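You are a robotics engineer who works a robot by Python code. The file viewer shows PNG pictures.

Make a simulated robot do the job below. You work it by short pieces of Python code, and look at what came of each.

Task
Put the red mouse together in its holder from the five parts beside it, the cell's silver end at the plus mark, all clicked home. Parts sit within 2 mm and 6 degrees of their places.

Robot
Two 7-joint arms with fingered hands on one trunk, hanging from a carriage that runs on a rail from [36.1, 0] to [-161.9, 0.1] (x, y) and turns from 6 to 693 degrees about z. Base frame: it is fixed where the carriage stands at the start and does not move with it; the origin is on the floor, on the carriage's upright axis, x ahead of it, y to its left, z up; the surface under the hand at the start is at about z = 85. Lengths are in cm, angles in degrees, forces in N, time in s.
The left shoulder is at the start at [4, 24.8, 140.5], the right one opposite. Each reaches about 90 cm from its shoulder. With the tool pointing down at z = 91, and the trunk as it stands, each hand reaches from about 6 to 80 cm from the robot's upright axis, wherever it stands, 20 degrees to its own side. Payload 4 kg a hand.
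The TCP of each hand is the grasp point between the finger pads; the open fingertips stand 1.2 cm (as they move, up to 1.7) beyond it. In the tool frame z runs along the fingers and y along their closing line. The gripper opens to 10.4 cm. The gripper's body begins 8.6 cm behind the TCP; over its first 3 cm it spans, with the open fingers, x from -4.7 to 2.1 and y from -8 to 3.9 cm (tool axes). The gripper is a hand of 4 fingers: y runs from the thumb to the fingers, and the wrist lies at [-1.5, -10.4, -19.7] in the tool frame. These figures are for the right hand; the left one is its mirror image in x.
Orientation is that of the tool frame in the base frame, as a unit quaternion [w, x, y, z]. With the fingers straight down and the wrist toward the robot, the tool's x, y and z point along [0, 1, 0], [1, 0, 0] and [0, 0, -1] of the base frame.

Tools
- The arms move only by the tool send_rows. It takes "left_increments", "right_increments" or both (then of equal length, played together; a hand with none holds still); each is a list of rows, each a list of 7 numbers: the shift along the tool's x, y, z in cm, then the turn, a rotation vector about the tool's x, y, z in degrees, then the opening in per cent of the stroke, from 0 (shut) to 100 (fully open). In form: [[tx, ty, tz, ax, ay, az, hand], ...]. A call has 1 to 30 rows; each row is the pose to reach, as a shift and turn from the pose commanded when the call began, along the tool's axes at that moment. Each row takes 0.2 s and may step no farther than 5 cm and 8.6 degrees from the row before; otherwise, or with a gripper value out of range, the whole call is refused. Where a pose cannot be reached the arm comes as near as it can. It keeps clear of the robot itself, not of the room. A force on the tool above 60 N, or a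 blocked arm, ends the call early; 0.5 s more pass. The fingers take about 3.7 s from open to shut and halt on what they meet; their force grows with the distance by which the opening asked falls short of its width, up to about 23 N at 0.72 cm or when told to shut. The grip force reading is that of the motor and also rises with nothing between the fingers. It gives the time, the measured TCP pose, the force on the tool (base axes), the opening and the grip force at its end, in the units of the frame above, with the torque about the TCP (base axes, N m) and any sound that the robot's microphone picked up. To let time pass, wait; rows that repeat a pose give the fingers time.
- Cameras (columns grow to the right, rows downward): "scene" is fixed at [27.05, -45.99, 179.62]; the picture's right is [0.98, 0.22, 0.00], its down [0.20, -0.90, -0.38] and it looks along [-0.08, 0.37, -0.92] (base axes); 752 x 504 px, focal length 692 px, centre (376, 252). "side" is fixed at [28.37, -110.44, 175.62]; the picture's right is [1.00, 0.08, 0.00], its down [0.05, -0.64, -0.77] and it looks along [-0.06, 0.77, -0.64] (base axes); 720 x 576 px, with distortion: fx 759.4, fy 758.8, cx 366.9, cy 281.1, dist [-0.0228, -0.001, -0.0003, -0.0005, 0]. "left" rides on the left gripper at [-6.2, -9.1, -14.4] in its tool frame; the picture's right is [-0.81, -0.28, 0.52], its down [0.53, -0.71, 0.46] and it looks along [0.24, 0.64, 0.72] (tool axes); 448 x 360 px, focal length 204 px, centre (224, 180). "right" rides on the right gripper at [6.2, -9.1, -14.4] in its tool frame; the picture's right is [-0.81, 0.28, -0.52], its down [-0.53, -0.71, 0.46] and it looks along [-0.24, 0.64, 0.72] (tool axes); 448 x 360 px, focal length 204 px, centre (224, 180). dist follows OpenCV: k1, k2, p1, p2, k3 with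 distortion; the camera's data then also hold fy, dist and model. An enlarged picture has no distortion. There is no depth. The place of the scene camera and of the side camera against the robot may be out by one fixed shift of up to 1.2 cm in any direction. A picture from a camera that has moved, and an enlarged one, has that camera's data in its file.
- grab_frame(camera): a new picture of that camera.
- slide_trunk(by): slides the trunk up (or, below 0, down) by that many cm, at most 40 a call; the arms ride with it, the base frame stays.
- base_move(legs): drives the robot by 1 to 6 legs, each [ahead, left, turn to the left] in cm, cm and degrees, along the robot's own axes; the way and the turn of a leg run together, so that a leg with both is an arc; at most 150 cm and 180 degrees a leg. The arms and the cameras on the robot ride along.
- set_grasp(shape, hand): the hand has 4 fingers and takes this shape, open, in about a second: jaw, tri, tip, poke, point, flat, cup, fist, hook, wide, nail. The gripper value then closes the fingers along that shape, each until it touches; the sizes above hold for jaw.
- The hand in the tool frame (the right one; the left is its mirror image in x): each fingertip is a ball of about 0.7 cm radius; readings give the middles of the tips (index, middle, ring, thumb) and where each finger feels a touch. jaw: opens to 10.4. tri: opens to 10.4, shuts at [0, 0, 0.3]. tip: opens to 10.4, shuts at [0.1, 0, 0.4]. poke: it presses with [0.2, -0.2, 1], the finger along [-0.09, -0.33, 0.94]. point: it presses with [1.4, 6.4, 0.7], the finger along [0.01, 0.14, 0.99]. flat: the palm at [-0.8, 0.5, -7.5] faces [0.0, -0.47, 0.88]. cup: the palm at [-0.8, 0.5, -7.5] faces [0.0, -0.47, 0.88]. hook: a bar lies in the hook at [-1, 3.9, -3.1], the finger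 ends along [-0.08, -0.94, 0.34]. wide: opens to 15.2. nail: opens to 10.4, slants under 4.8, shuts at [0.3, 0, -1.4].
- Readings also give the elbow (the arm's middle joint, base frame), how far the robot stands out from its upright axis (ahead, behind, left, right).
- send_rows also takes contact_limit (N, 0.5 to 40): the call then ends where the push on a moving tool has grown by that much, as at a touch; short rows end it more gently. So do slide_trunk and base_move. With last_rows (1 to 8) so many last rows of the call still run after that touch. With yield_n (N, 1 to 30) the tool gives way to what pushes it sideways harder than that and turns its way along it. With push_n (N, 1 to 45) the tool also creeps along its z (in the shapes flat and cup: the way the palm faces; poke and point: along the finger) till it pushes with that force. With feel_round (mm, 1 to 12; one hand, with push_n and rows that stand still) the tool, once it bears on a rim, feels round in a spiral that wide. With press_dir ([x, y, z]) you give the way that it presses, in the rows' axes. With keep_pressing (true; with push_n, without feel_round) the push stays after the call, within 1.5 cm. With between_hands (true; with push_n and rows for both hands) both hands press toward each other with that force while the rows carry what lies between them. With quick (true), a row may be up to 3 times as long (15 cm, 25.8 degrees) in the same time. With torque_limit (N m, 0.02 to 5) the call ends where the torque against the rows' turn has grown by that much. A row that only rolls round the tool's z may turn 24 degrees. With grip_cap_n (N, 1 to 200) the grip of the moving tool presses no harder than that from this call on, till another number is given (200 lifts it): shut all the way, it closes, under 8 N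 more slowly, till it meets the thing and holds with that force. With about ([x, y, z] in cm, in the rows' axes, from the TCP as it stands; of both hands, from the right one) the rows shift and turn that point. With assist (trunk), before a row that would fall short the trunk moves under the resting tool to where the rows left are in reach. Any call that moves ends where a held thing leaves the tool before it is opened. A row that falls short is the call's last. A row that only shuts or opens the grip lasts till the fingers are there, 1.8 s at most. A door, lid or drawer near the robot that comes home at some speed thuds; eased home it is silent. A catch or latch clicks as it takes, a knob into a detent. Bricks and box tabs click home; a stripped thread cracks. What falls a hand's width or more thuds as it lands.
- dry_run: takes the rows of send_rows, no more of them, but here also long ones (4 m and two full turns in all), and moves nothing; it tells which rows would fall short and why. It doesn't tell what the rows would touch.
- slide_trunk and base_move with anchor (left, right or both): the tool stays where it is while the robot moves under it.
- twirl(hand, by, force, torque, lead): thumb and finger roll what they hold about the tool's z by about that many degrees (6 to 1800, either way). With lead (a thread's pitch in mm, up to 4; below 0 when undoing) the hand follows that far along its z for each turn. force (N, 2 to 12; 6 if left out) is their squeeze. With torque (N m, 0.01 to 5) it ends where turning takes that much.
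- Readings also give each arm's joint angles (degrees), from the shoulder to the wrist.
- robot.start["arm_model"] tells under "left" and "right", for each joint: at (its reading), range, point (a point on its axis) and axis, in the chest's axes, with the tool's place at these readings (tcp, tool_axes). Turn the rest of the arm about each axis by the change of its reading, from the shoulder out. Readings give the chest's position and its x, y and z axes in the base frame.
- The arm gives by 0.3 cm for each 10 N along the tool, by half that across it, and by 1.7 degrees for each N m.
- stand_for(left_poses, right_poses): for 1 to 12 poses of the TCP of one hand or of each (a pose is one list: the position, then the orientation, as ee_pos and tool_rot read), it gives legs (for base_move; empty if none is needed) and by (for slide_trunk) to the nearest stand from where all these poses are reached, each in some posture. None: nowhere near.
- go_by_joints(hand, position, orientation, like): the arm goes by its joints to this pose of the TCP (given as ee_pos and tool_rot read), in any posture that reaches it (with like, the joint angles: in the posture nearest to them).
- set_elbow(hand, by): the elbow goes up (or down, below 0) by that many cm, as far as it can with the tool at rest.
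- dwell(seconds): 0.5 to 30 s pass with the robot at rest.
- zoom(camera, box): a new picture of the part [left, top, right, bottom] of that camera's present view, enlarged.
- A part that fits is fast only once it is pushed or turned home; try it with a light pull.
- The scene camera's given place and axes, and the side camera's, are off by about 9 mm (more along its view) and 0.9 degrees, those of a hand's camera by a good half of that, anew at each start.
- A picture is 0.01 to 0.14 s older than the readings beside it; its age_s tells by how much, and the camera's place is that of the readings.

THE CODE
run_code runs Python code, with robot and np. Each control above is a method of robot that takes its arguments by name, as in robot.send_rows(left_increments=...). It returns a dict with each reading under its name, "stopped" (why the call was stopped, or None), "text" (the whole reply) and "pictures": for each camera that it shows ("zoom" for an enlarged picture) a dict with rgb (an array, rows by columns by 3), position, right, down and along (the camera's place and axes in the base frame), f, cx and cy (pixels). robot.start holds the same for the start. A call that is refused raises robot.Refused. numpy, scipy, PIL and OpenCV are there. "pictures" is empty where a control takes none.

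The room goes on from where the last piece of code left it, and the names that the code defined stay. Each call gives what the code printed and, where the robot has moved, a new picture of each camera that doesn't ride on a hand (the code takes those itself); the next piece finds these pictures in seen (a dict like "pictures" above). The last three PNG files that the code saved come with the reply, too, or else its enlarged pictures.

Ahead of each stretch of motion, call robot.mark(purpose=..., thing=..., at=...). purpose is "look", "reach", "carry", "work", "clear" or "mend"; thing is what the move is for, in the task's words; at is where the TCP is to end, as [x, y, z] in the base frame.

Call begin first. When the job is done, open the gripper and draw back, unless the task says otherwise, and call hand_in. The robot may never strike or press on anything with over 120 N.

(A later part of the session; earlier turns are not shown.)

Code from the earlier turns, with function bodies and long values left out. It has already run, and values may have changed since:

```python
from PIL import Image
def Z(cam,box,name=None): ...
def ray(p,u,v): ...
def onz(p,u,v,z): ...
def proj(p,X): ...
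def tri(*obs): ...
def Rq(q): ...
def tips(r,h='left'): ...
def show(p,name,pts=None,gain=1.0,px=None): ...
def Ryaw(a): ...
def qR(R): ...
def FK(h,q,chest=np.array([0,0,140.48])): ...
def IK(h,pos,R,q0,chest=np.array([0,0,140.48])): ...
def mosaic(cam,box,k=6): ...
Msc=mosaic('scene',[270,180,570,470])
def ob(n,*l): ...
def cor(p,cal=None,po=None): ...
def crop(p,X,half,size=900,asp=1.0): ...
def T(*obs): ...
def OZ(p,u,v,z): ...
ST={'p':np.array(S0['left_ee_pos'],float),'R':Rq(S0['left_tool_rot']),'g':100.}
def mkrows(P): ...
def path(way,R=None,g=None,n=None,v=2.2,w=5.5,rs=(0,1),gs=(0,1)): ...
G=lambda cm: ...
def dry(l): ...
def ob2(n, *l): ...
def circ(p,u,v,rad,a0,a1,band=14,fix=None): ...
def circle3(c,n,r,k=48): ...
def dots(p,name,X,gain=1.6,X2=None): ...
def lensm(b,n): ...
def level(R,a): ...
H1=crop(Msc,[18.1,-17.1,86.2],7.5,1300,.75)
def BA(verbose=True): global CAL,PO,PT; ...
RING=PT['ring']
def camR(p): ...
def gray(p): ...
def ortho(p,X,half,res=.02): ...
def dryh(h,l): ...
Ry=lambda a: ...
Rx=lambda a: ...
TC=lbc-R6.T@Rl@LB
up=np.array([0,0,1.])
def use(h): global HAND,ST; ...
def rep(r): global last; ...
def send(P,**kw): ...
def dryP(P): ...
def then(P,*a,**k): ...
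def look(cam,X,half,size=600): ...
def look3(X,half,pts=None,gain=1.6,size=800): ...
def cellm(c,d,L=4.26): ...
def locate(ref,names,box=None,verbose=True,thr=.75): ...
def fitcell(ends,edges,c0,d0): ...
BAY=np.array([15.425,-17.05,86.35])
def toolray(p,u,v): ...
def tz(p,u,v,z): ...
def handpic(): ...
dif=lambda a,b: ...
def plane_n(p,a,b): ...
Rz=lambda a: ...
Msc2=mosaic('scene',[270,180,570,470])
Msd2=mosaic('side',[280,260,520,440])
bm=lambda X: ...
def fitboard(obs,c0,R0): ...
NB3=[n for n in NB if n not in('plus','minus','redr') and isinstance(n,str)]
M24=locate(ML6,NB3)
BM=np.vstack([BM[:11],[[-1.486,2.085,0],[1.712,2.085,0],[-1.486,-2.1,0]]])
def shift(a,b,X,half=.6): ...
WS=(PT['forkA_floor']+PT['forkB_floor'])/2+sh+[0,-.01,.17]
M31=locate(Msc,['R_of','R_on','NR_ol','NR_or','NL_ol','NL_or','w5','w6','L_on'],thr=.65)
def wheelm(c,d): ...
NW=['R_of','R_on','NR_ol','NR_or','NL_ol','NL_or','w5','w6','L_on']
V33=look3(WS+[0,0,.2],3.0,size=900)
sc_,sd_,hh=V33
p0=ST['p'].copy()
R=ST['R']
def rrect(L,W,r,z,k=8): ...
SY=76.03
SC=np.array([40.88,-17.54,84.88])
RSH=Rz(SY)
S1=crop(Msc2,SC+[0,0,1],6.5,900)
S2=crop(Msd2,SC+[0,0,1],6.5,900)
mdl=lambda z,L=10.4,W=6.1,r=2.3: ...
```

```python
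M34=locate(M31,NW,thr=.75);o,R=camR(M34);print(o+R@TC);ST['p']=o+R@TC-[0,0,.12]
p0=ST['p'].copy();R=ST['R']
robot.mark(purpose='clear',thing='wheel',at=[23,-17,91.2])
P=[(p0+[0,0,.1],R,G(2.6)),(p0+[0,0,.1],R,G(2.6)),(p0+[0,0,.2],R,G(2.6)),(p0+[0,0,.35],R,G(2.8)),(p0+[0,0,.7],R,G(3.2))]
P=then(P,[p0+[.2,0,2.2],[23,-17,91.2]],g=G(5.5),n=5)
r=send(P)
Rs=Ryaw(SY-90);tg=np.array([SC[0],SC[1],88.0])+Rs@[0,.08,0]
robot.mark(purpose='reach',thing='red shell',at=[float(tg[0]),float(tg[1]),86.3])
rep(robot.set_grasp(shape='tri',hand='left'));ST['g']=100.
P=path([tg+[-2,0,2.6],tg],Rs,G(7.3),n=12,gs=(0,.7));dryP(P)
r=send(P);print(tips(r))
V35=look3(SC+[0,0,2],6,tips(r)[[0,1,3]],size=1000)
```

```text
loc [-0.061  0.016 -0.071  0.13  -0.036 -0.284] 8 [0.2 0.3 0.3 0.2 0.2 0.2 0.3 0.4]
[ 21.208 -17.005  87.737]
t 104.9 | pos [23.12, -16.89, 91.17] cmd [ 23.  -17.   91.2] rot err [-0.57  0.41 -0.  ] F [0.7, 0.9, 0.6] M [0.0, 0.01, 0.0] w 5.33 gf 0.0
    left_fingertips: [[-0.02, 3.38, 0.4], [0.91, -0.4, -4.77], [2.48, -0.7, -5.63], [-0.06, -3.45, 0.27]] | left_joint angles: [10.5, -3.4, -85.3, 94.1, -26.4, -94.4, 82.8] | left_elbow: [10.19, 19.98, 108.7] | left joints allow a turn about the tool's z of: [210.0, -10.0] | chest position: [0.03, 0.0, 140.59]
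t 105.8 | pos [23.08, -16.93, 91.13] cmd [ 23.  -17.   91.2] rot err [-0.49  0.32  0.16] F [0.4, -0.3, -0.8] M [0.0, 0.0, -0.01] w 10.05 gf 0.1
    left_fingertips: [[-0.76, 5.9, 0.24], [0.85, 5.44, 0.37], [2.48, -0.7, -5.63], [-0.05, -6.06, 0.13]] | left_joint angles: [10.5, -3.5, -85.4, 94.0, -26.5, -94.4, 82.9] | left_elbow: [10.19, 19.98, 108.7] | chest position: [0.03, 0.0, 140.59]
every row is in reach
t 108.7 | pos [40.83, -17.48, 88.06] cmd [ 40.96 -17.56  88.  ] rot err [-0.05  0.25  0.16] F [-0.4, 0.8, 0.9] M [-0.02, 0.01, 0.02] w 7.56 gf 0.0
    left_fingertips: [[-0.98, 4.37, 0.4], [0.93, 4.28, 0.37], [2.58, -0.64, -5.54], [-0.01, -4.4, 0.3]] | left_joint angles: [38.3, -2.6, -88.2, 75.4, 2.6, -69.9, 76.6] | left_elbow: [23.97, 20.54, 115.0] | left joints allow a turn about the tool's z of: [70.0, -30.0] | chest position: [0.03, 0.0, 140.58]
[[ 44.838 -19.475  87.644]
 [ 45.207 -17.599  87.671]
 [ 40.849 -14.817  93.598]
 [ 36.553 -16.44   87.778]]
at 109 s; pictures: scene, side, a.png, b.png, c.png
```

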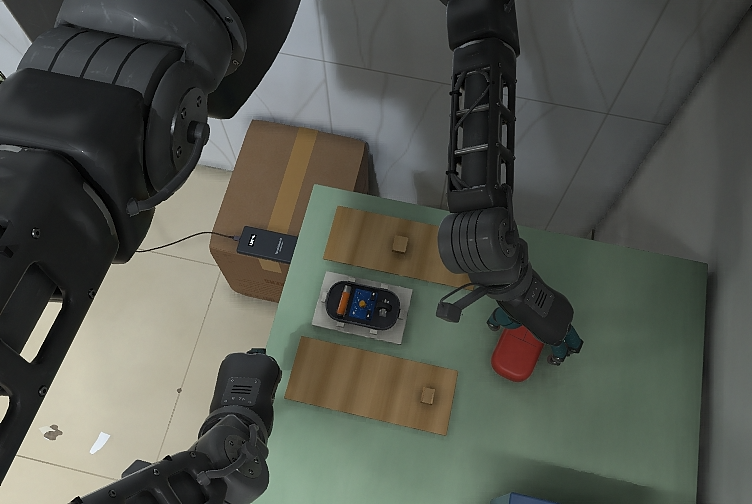

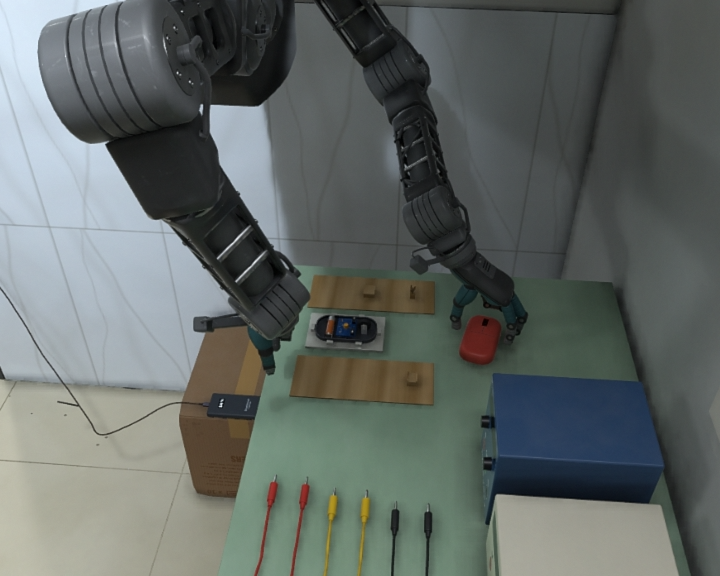

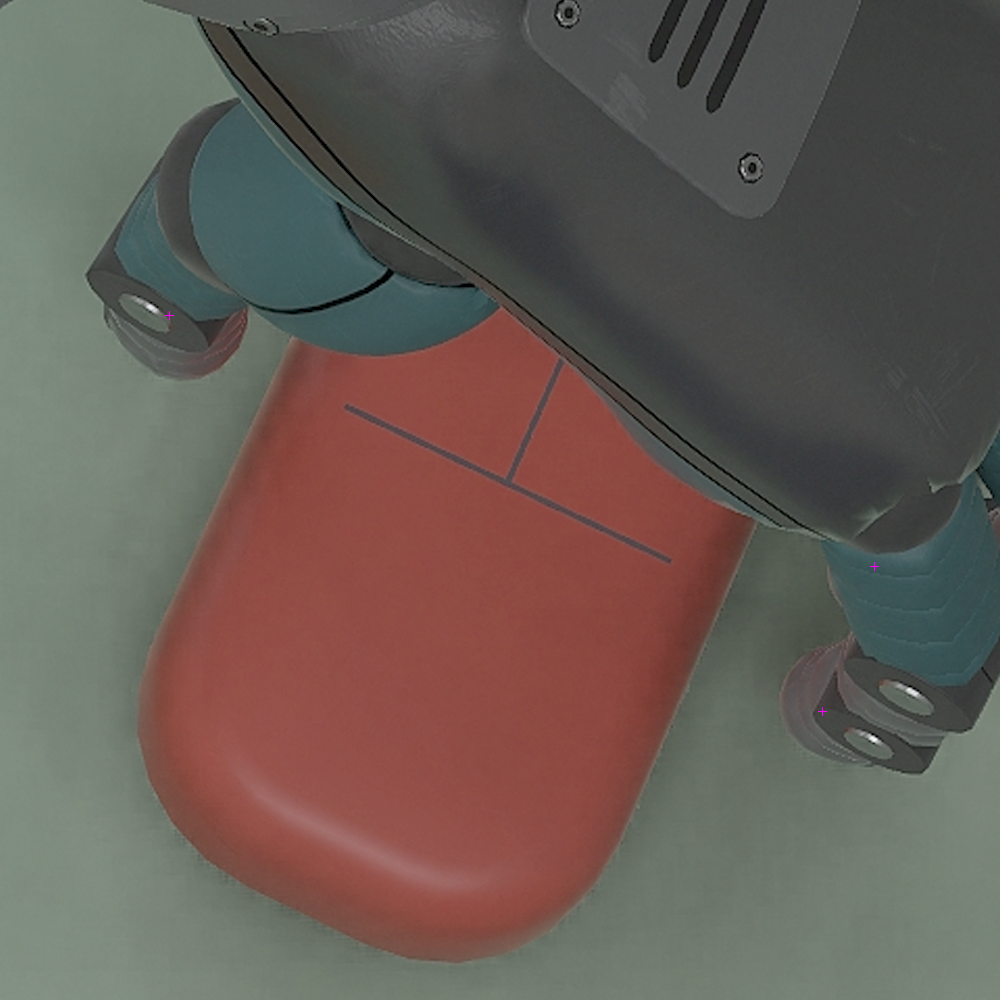

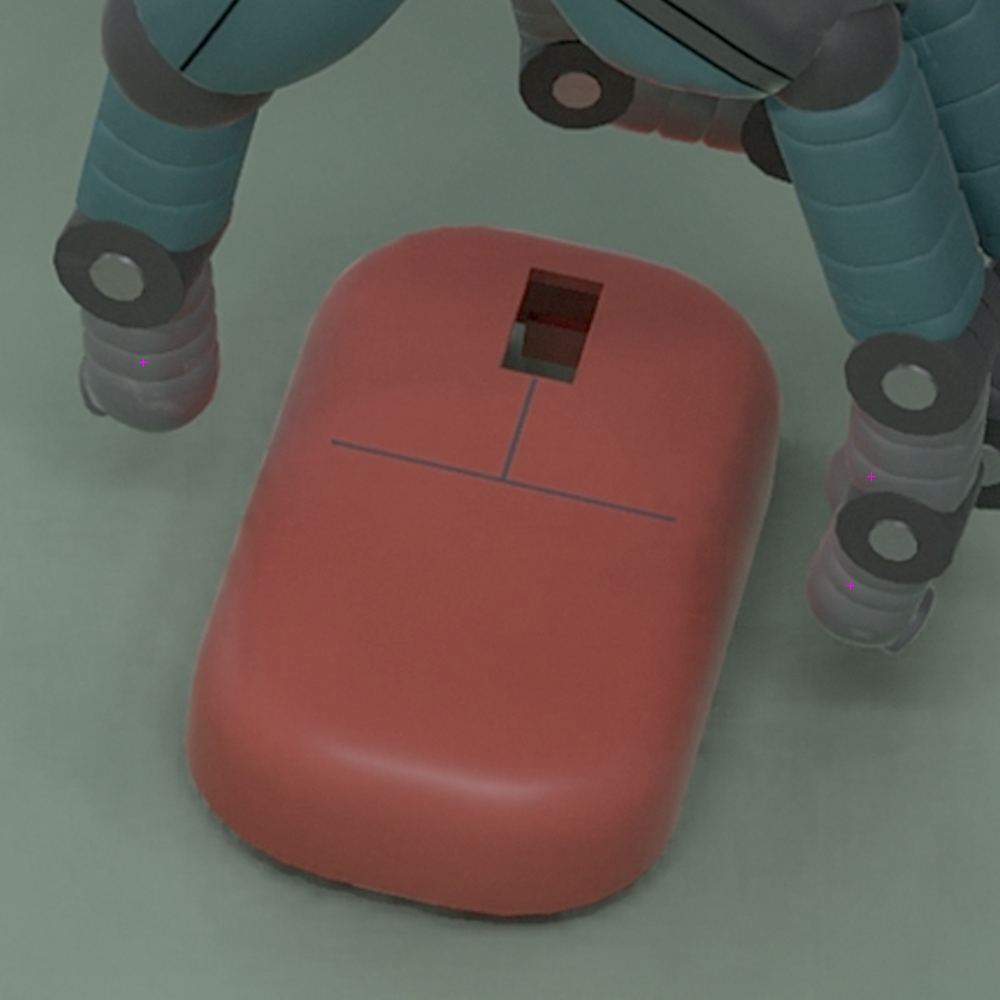

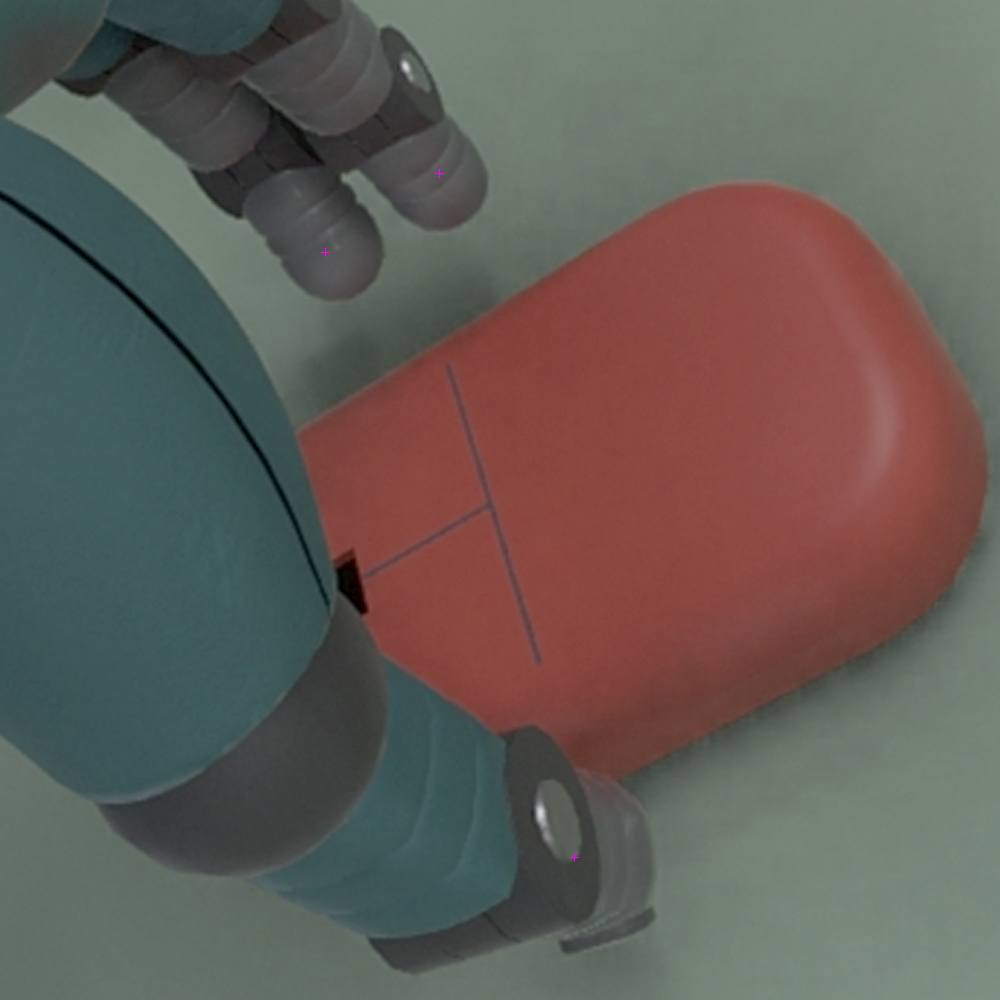

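```python
th=T((V35[0],181,314),(V35[1],153,366));ix=T((V35[0],840,707),(V35[1],867,588));print(Rs.T@(th[0]-SC),Rs.T@(ix[0]-SC))
A1=look('scene',RING,5.8,1200);A2=look('side',RING,5.8,1200)
sa=shift(Msc,A1,np.array([13.2,-15.9,86.37]),.8);sb=shift(Msc,A1,np.array([22.7,-19.2,86.37]),.9);sc=shift(Msc,A1,np.array([13.6,-19.3,86.37]),.9);sd=shift(Msc,A1,np.array([22.6,-14.8,86.37]),.9);print(sa,sb,sc,sd)
s0=(sb+sc+sd)/3
mod=np.vstack([circle3(RING+[0,0,.91],up,.35,16),cellm(BAY,np.array([0,1.,0])),np.array([18.12,-17.01,86.38])+BM@Ryaw(-90).T,wheelm(np.array([21.21,-17,87.18]),np.array([0,1.,0]))[:72]])+s0
Image.fromarray(dots(A1,None,mod,1.8)[220:980]).save('a.png');Image.fromarray(dots(A2,None,mod,1.8)[280:920]).save('b.png')
```

```text
[ 0.148 -4.35  -2.761] [-0.724  4.488 -2.6  ]
[0.01 0.02 0.  ] [0.01 0.03 0.  ] [ 0.25 -0.07  0.  ] [-0.14  0.1   0.  ]
at 109 s; pictures: a.png, b.png
```

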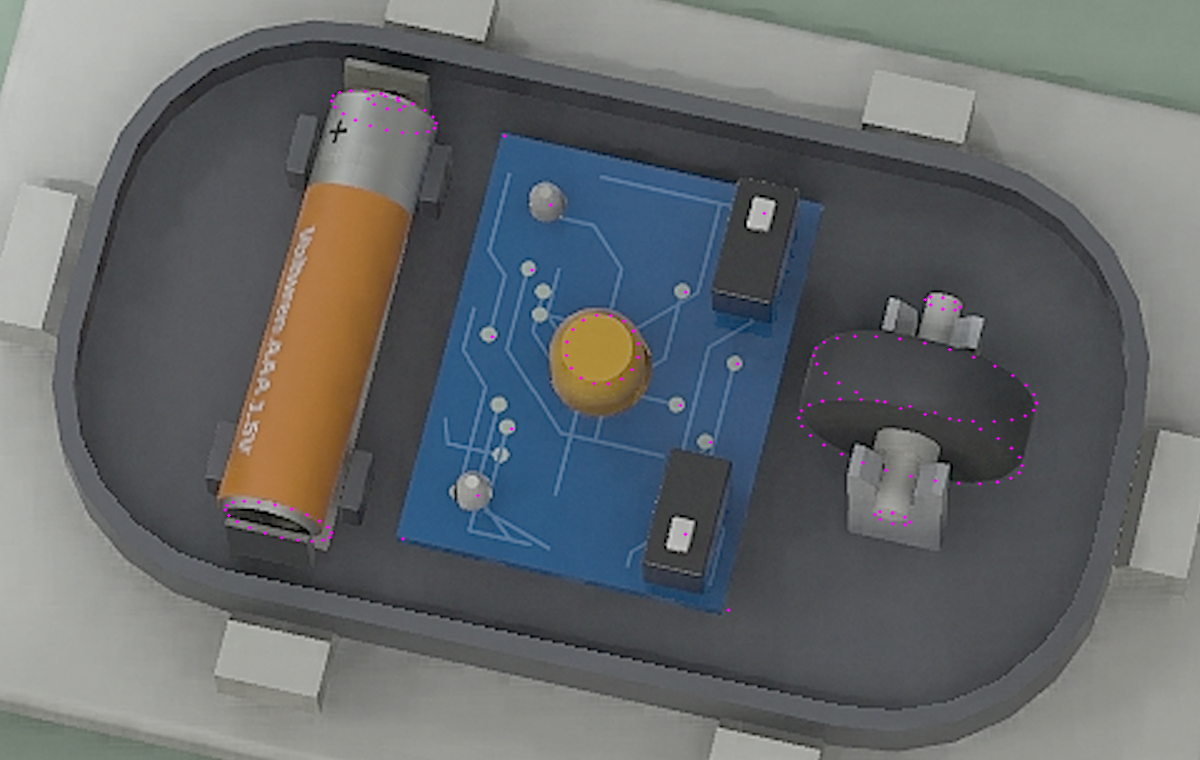

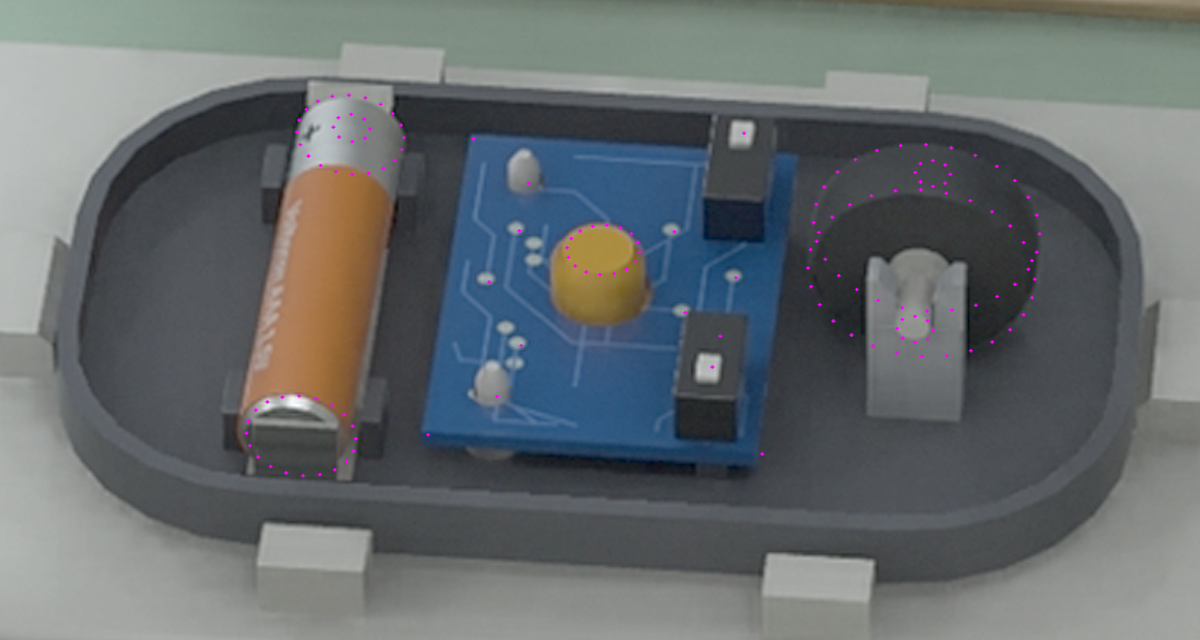

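```python
tg=ST['p']+Rs@[-.18,-.08,0]-[0,0,1.72]
r=send(path([tg],g=G(6.7),n=5),contact_limit=3)
if not r['stopped']:
    p=ST['p'].copy()
    r=send([(p,Rs,0),(p,Rs,0)],grip_cap_n=8)
V36=look3(SC+[0,0,1.5],6,size=1000)
```

```text
t 110.2 | pos [40.76, -17.5, 86.25] cmd [ 40.84 -17.71  86.28] rot err [-0.05  0.25  0.16] F [-0.9, 0.7, -0.1] M [-0.01, -0.03, -0.02] w 6.55 gf 0.0
    left_fingertips: [[-0.91, 4.14, 0.37], [0.81, 4.2, 0.44], [2.58, -0.64, -5.54], [-0.01, -4.15, 0.34]] | left_joint angles: [37.0, -3.6, -88.8, 72.1, 1.2, -67.6, 77.5] | left_elbow: [23.22, 19.76, 114.89] | left joints allow a turn about the tool's z of: [60.0, -20.0] | chest position: [0.03, 0.0, 140.58]
t 111.7 | pos [40.78, -17.49, 86.26] cmd [ 40.84 -17.71  86.28] rot err [0.02 0.16 0.16] F [-0.3, 0.5, -0.2] M [0.03, -0.01, 0.01] w 5.36 gf 8.3
    left_mean force: [0.26, 0.11, 0.22] | left_fingertips: [[-0.95, 3.4, 0.31], [0.76, 3.5, 0.35], [2.44, -0.69, -6.27], [-0.02, -3.54, 0.29]] | left_touch: [[-0.77, 2.94, 0.42], [0.87, 3.03, 0.39], -, [-0.02, -2.91, 0.31]] | left_joint angles: [37.1, -3.6, -88.7, 72.1, 1.3, -67.6, 77.4] | left_elbow: [23.22, 19.76, 114.89] | left joints allow a turn about the tool's z of: [60.0, -20.0] | chest position: [0.03, 0.0, 140.58]
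at 112 s; pictures: scene, side, a.png, b.png, c.png
```

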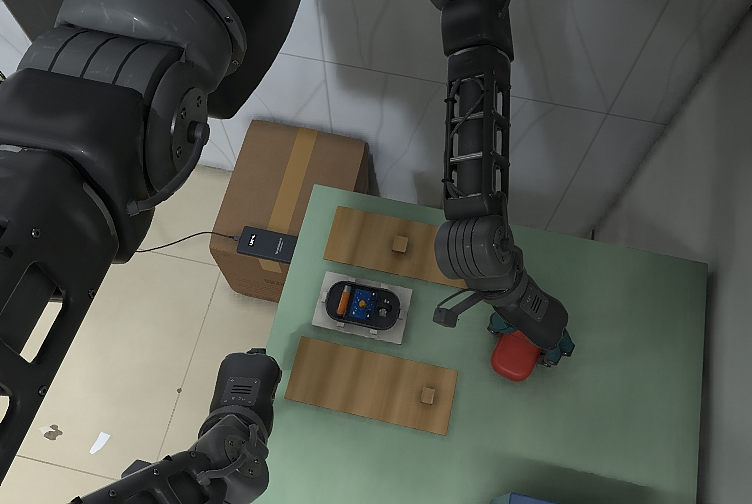

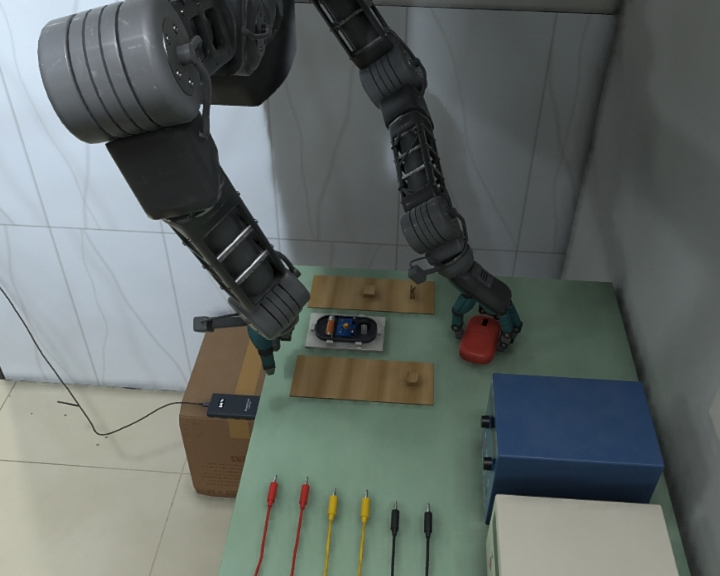

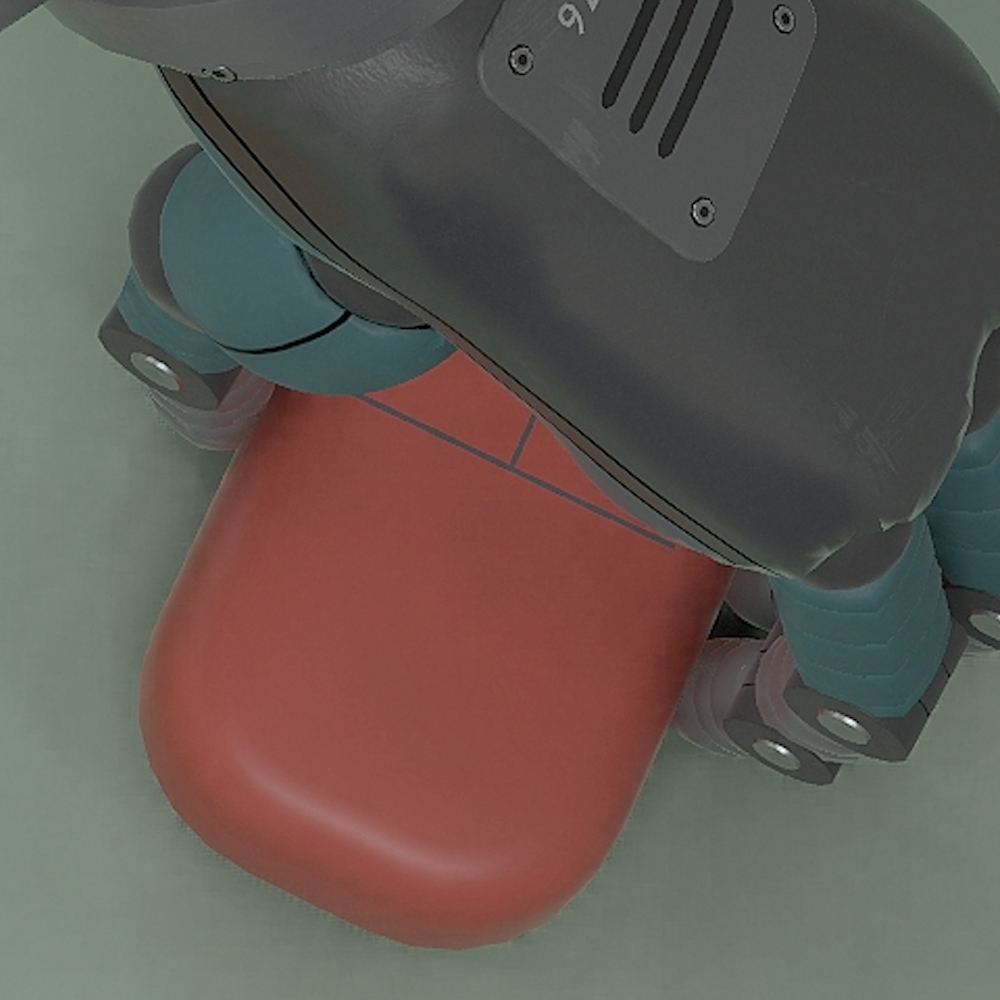

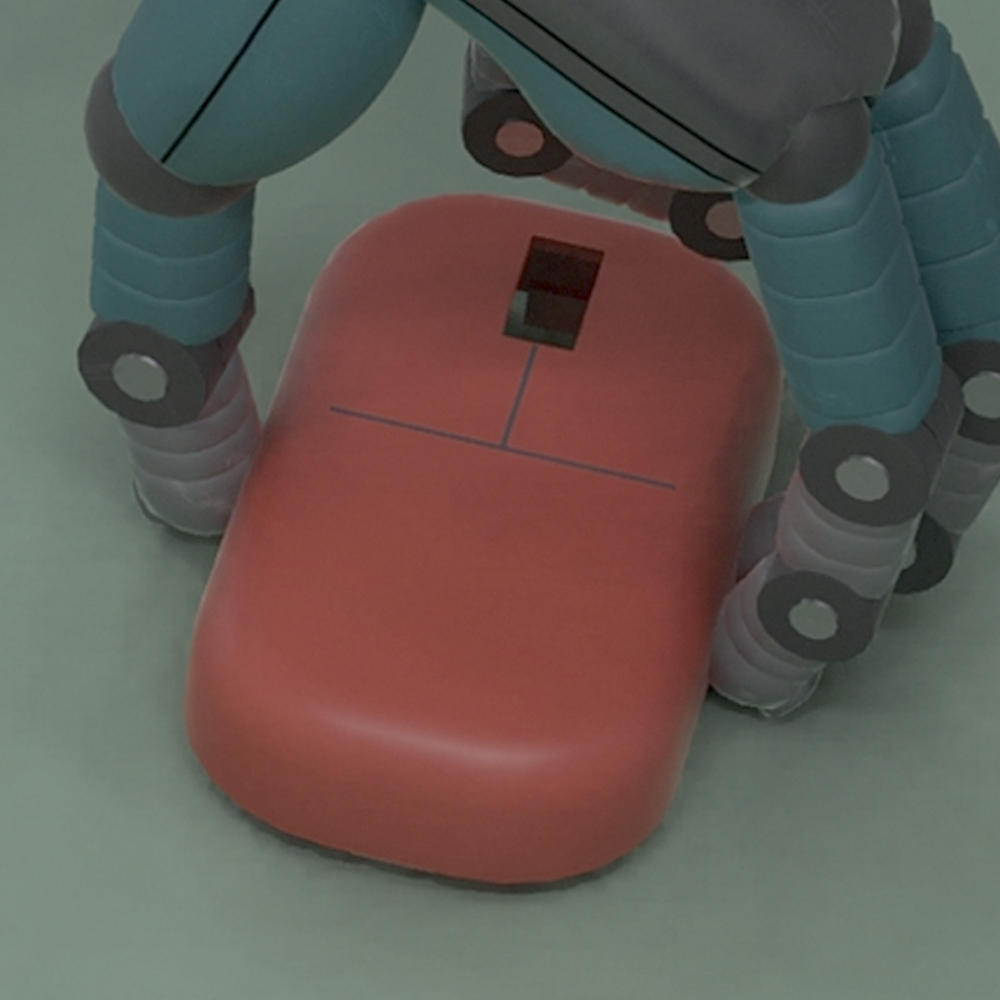

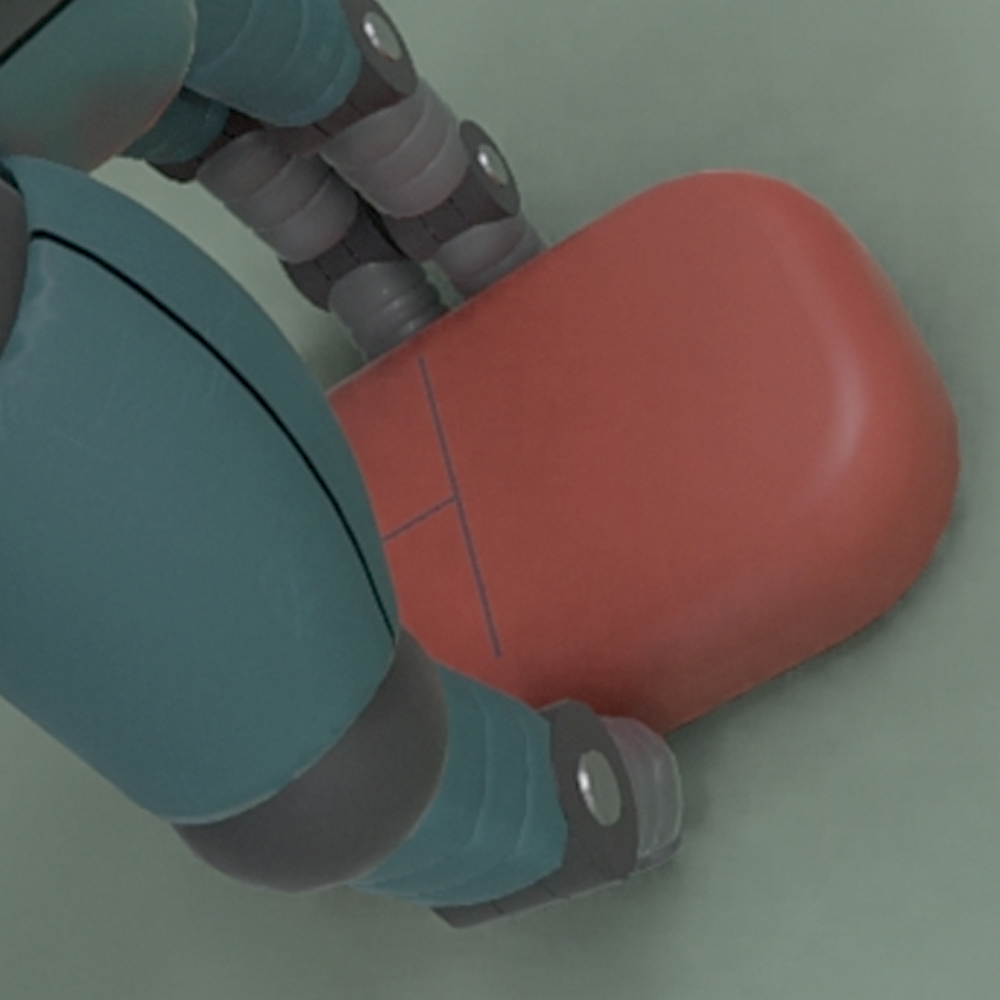

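```python
robot.mark(purpose='carry',thing='red shell',at=[18.13,-17.0,87.5])
pg=ST['p'].copy()
r=send(path([pg+[-.2,0,2.0]],n=5))
V37=look3(SC+[-.2,0,3.5],6,size=1000)
```

```text
t 113.1 | pos [40.59, -17.6, 88.21] cmd [ 40.64 -17.71  88.28] rot err [0.02 0.16 0.16] F [0.5, -0.1, 0.1] M [0.01, 0.01, 0.02] w 5.41 gf 7.6
    left_fingertips: [[-0.83, 3.43, 0.41], [0.76, 3.5, 0.35], [2.64, -0.47, -6.61], [-0.02, -3.54, 0.29]] | left_touch: [[-0.69, 2.89, 0.38], [0.94, 3.02, 0.31], -, [-0.03, -2.95, 0.3]] | left_joint angles: [37.6, -2.7, -87.8, 75.9, 1.9, -70.6, 76.4] | left_elbow: [24.08, 19.87, 115.02] | left joints allow a turn about the tool's z of: [70.0, -30.0] | chest position: [0.03, 0.0, 140.58]
at 113 s; pictures: scene, side, a.png, b.png, c.png
```

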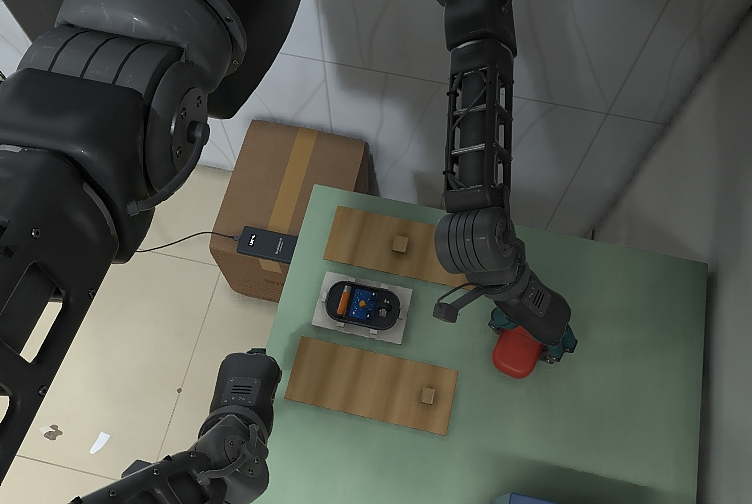

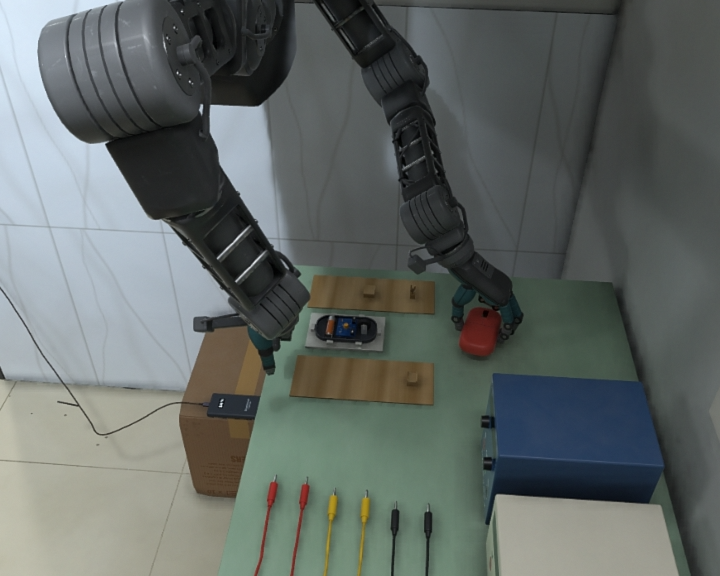

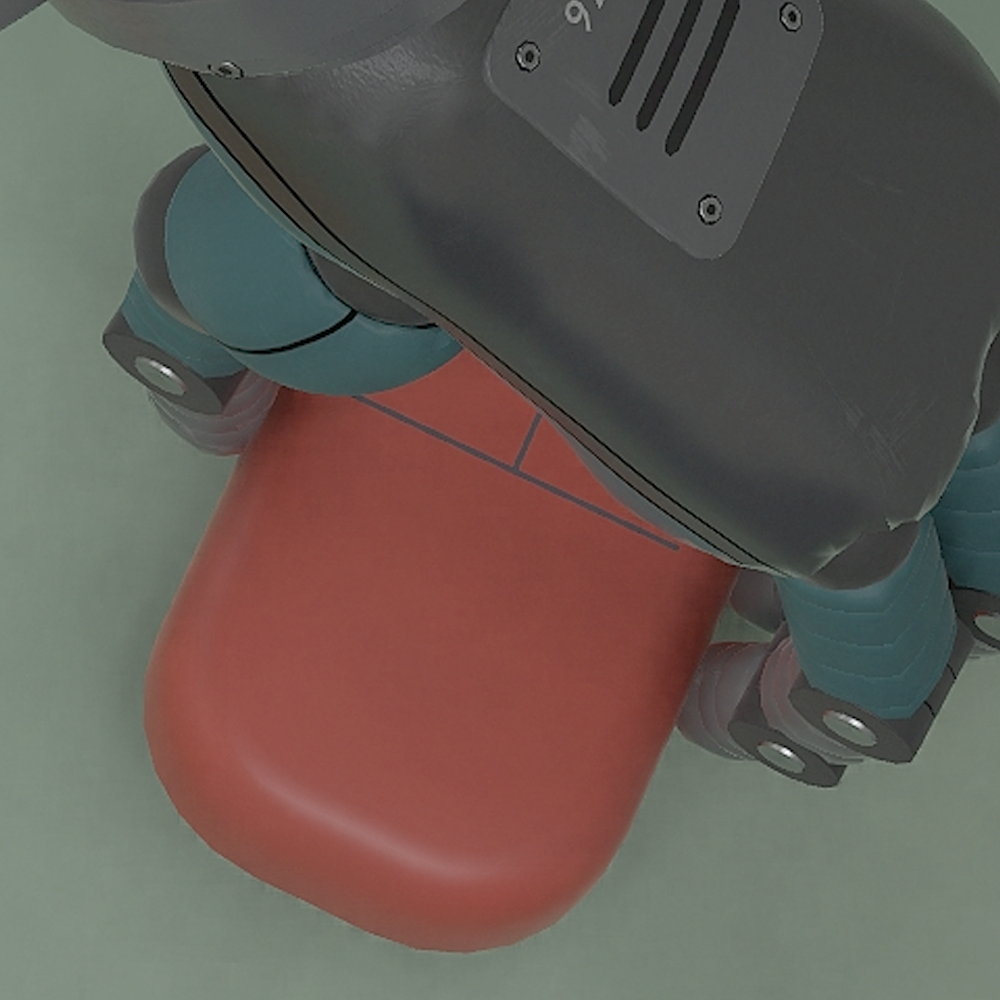

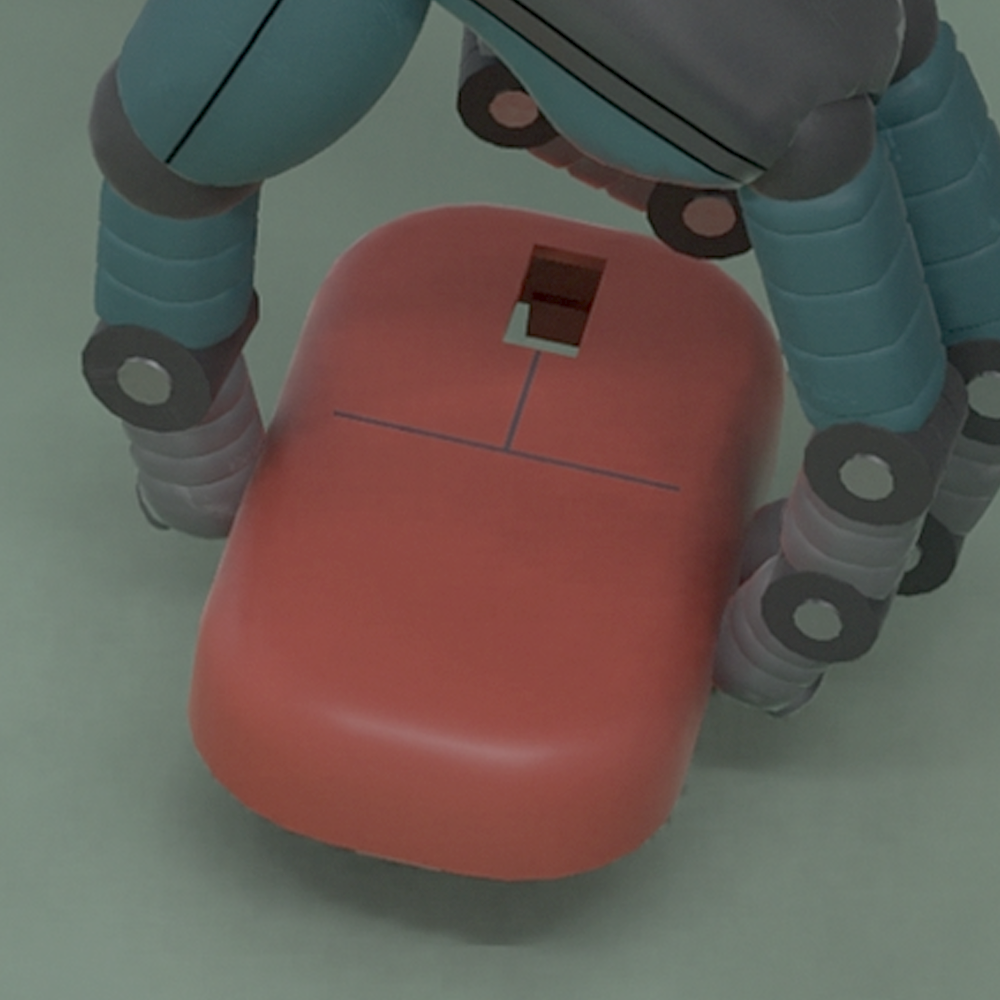

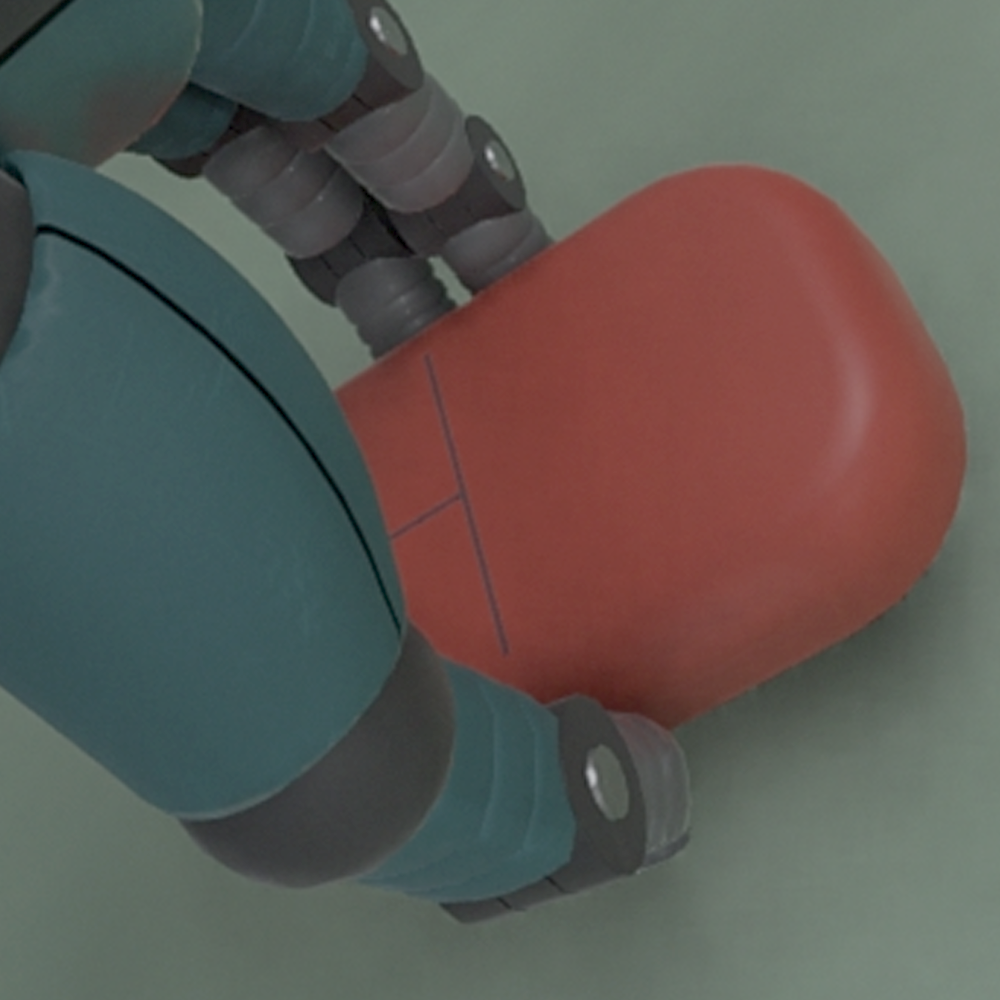

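```python
ST['p']=ST['p']+[.04,.15,-.08]
BASE=np.array([18.13,-16.98,86.07])
tg=np.array([BASE[0],BASE[1],88.3+1.32])
P=path([[37.5,-17.45,90.4],[21,-17.05,91],tg+[.25,0,.8],tg],Ryaw(-90),n=20,rs=(0,.8));dryP(P)
r=send(P)
M38=locate(M24,NB3)
V38=look3(BASE+[0,0,2.5],6.5,size=1100)
```

```text
every row is in reach
t 117.5 | pos [18.06, -17.26, 89.66] cmd [ 18.13 -16.98  89.62] rot err [0.11 0.11 0.34] F [0.2, 0.2, -0.1] M [0.02, -0.03, -0.02] w 5.37 gf 7.6
    left_fingertips: [[-0.87, 3.34, 0.46], [0.88, 3.47, 0.44], [2.59, -0.38, -6.62], [-0.02, -3.54, 0.29]] | left_touch: [[-0.98, 2.92, 0.43], [0.86, 2.94, 0.48], -, [0.03, -2.94, 0.34]] | left_joint angles: [50.1, 7.5, -111.5, 103.1, 28.2, -43.9, 27.2] | left_elbow: [28.42, 26.06, 118.98] | left joints allow a turn about the tool's z of: [30.0, -100.0] | chest position: [0.03, 0.0, 140.57]
loc [-0.145  0.074 -0.019 -0.034  0.029  0.082] 7 [0.4 0.3 0.4 0.4 0.3 0.3 0.2]
at 117 s; pictures: scene, side, a.png, b.png, c.png
```

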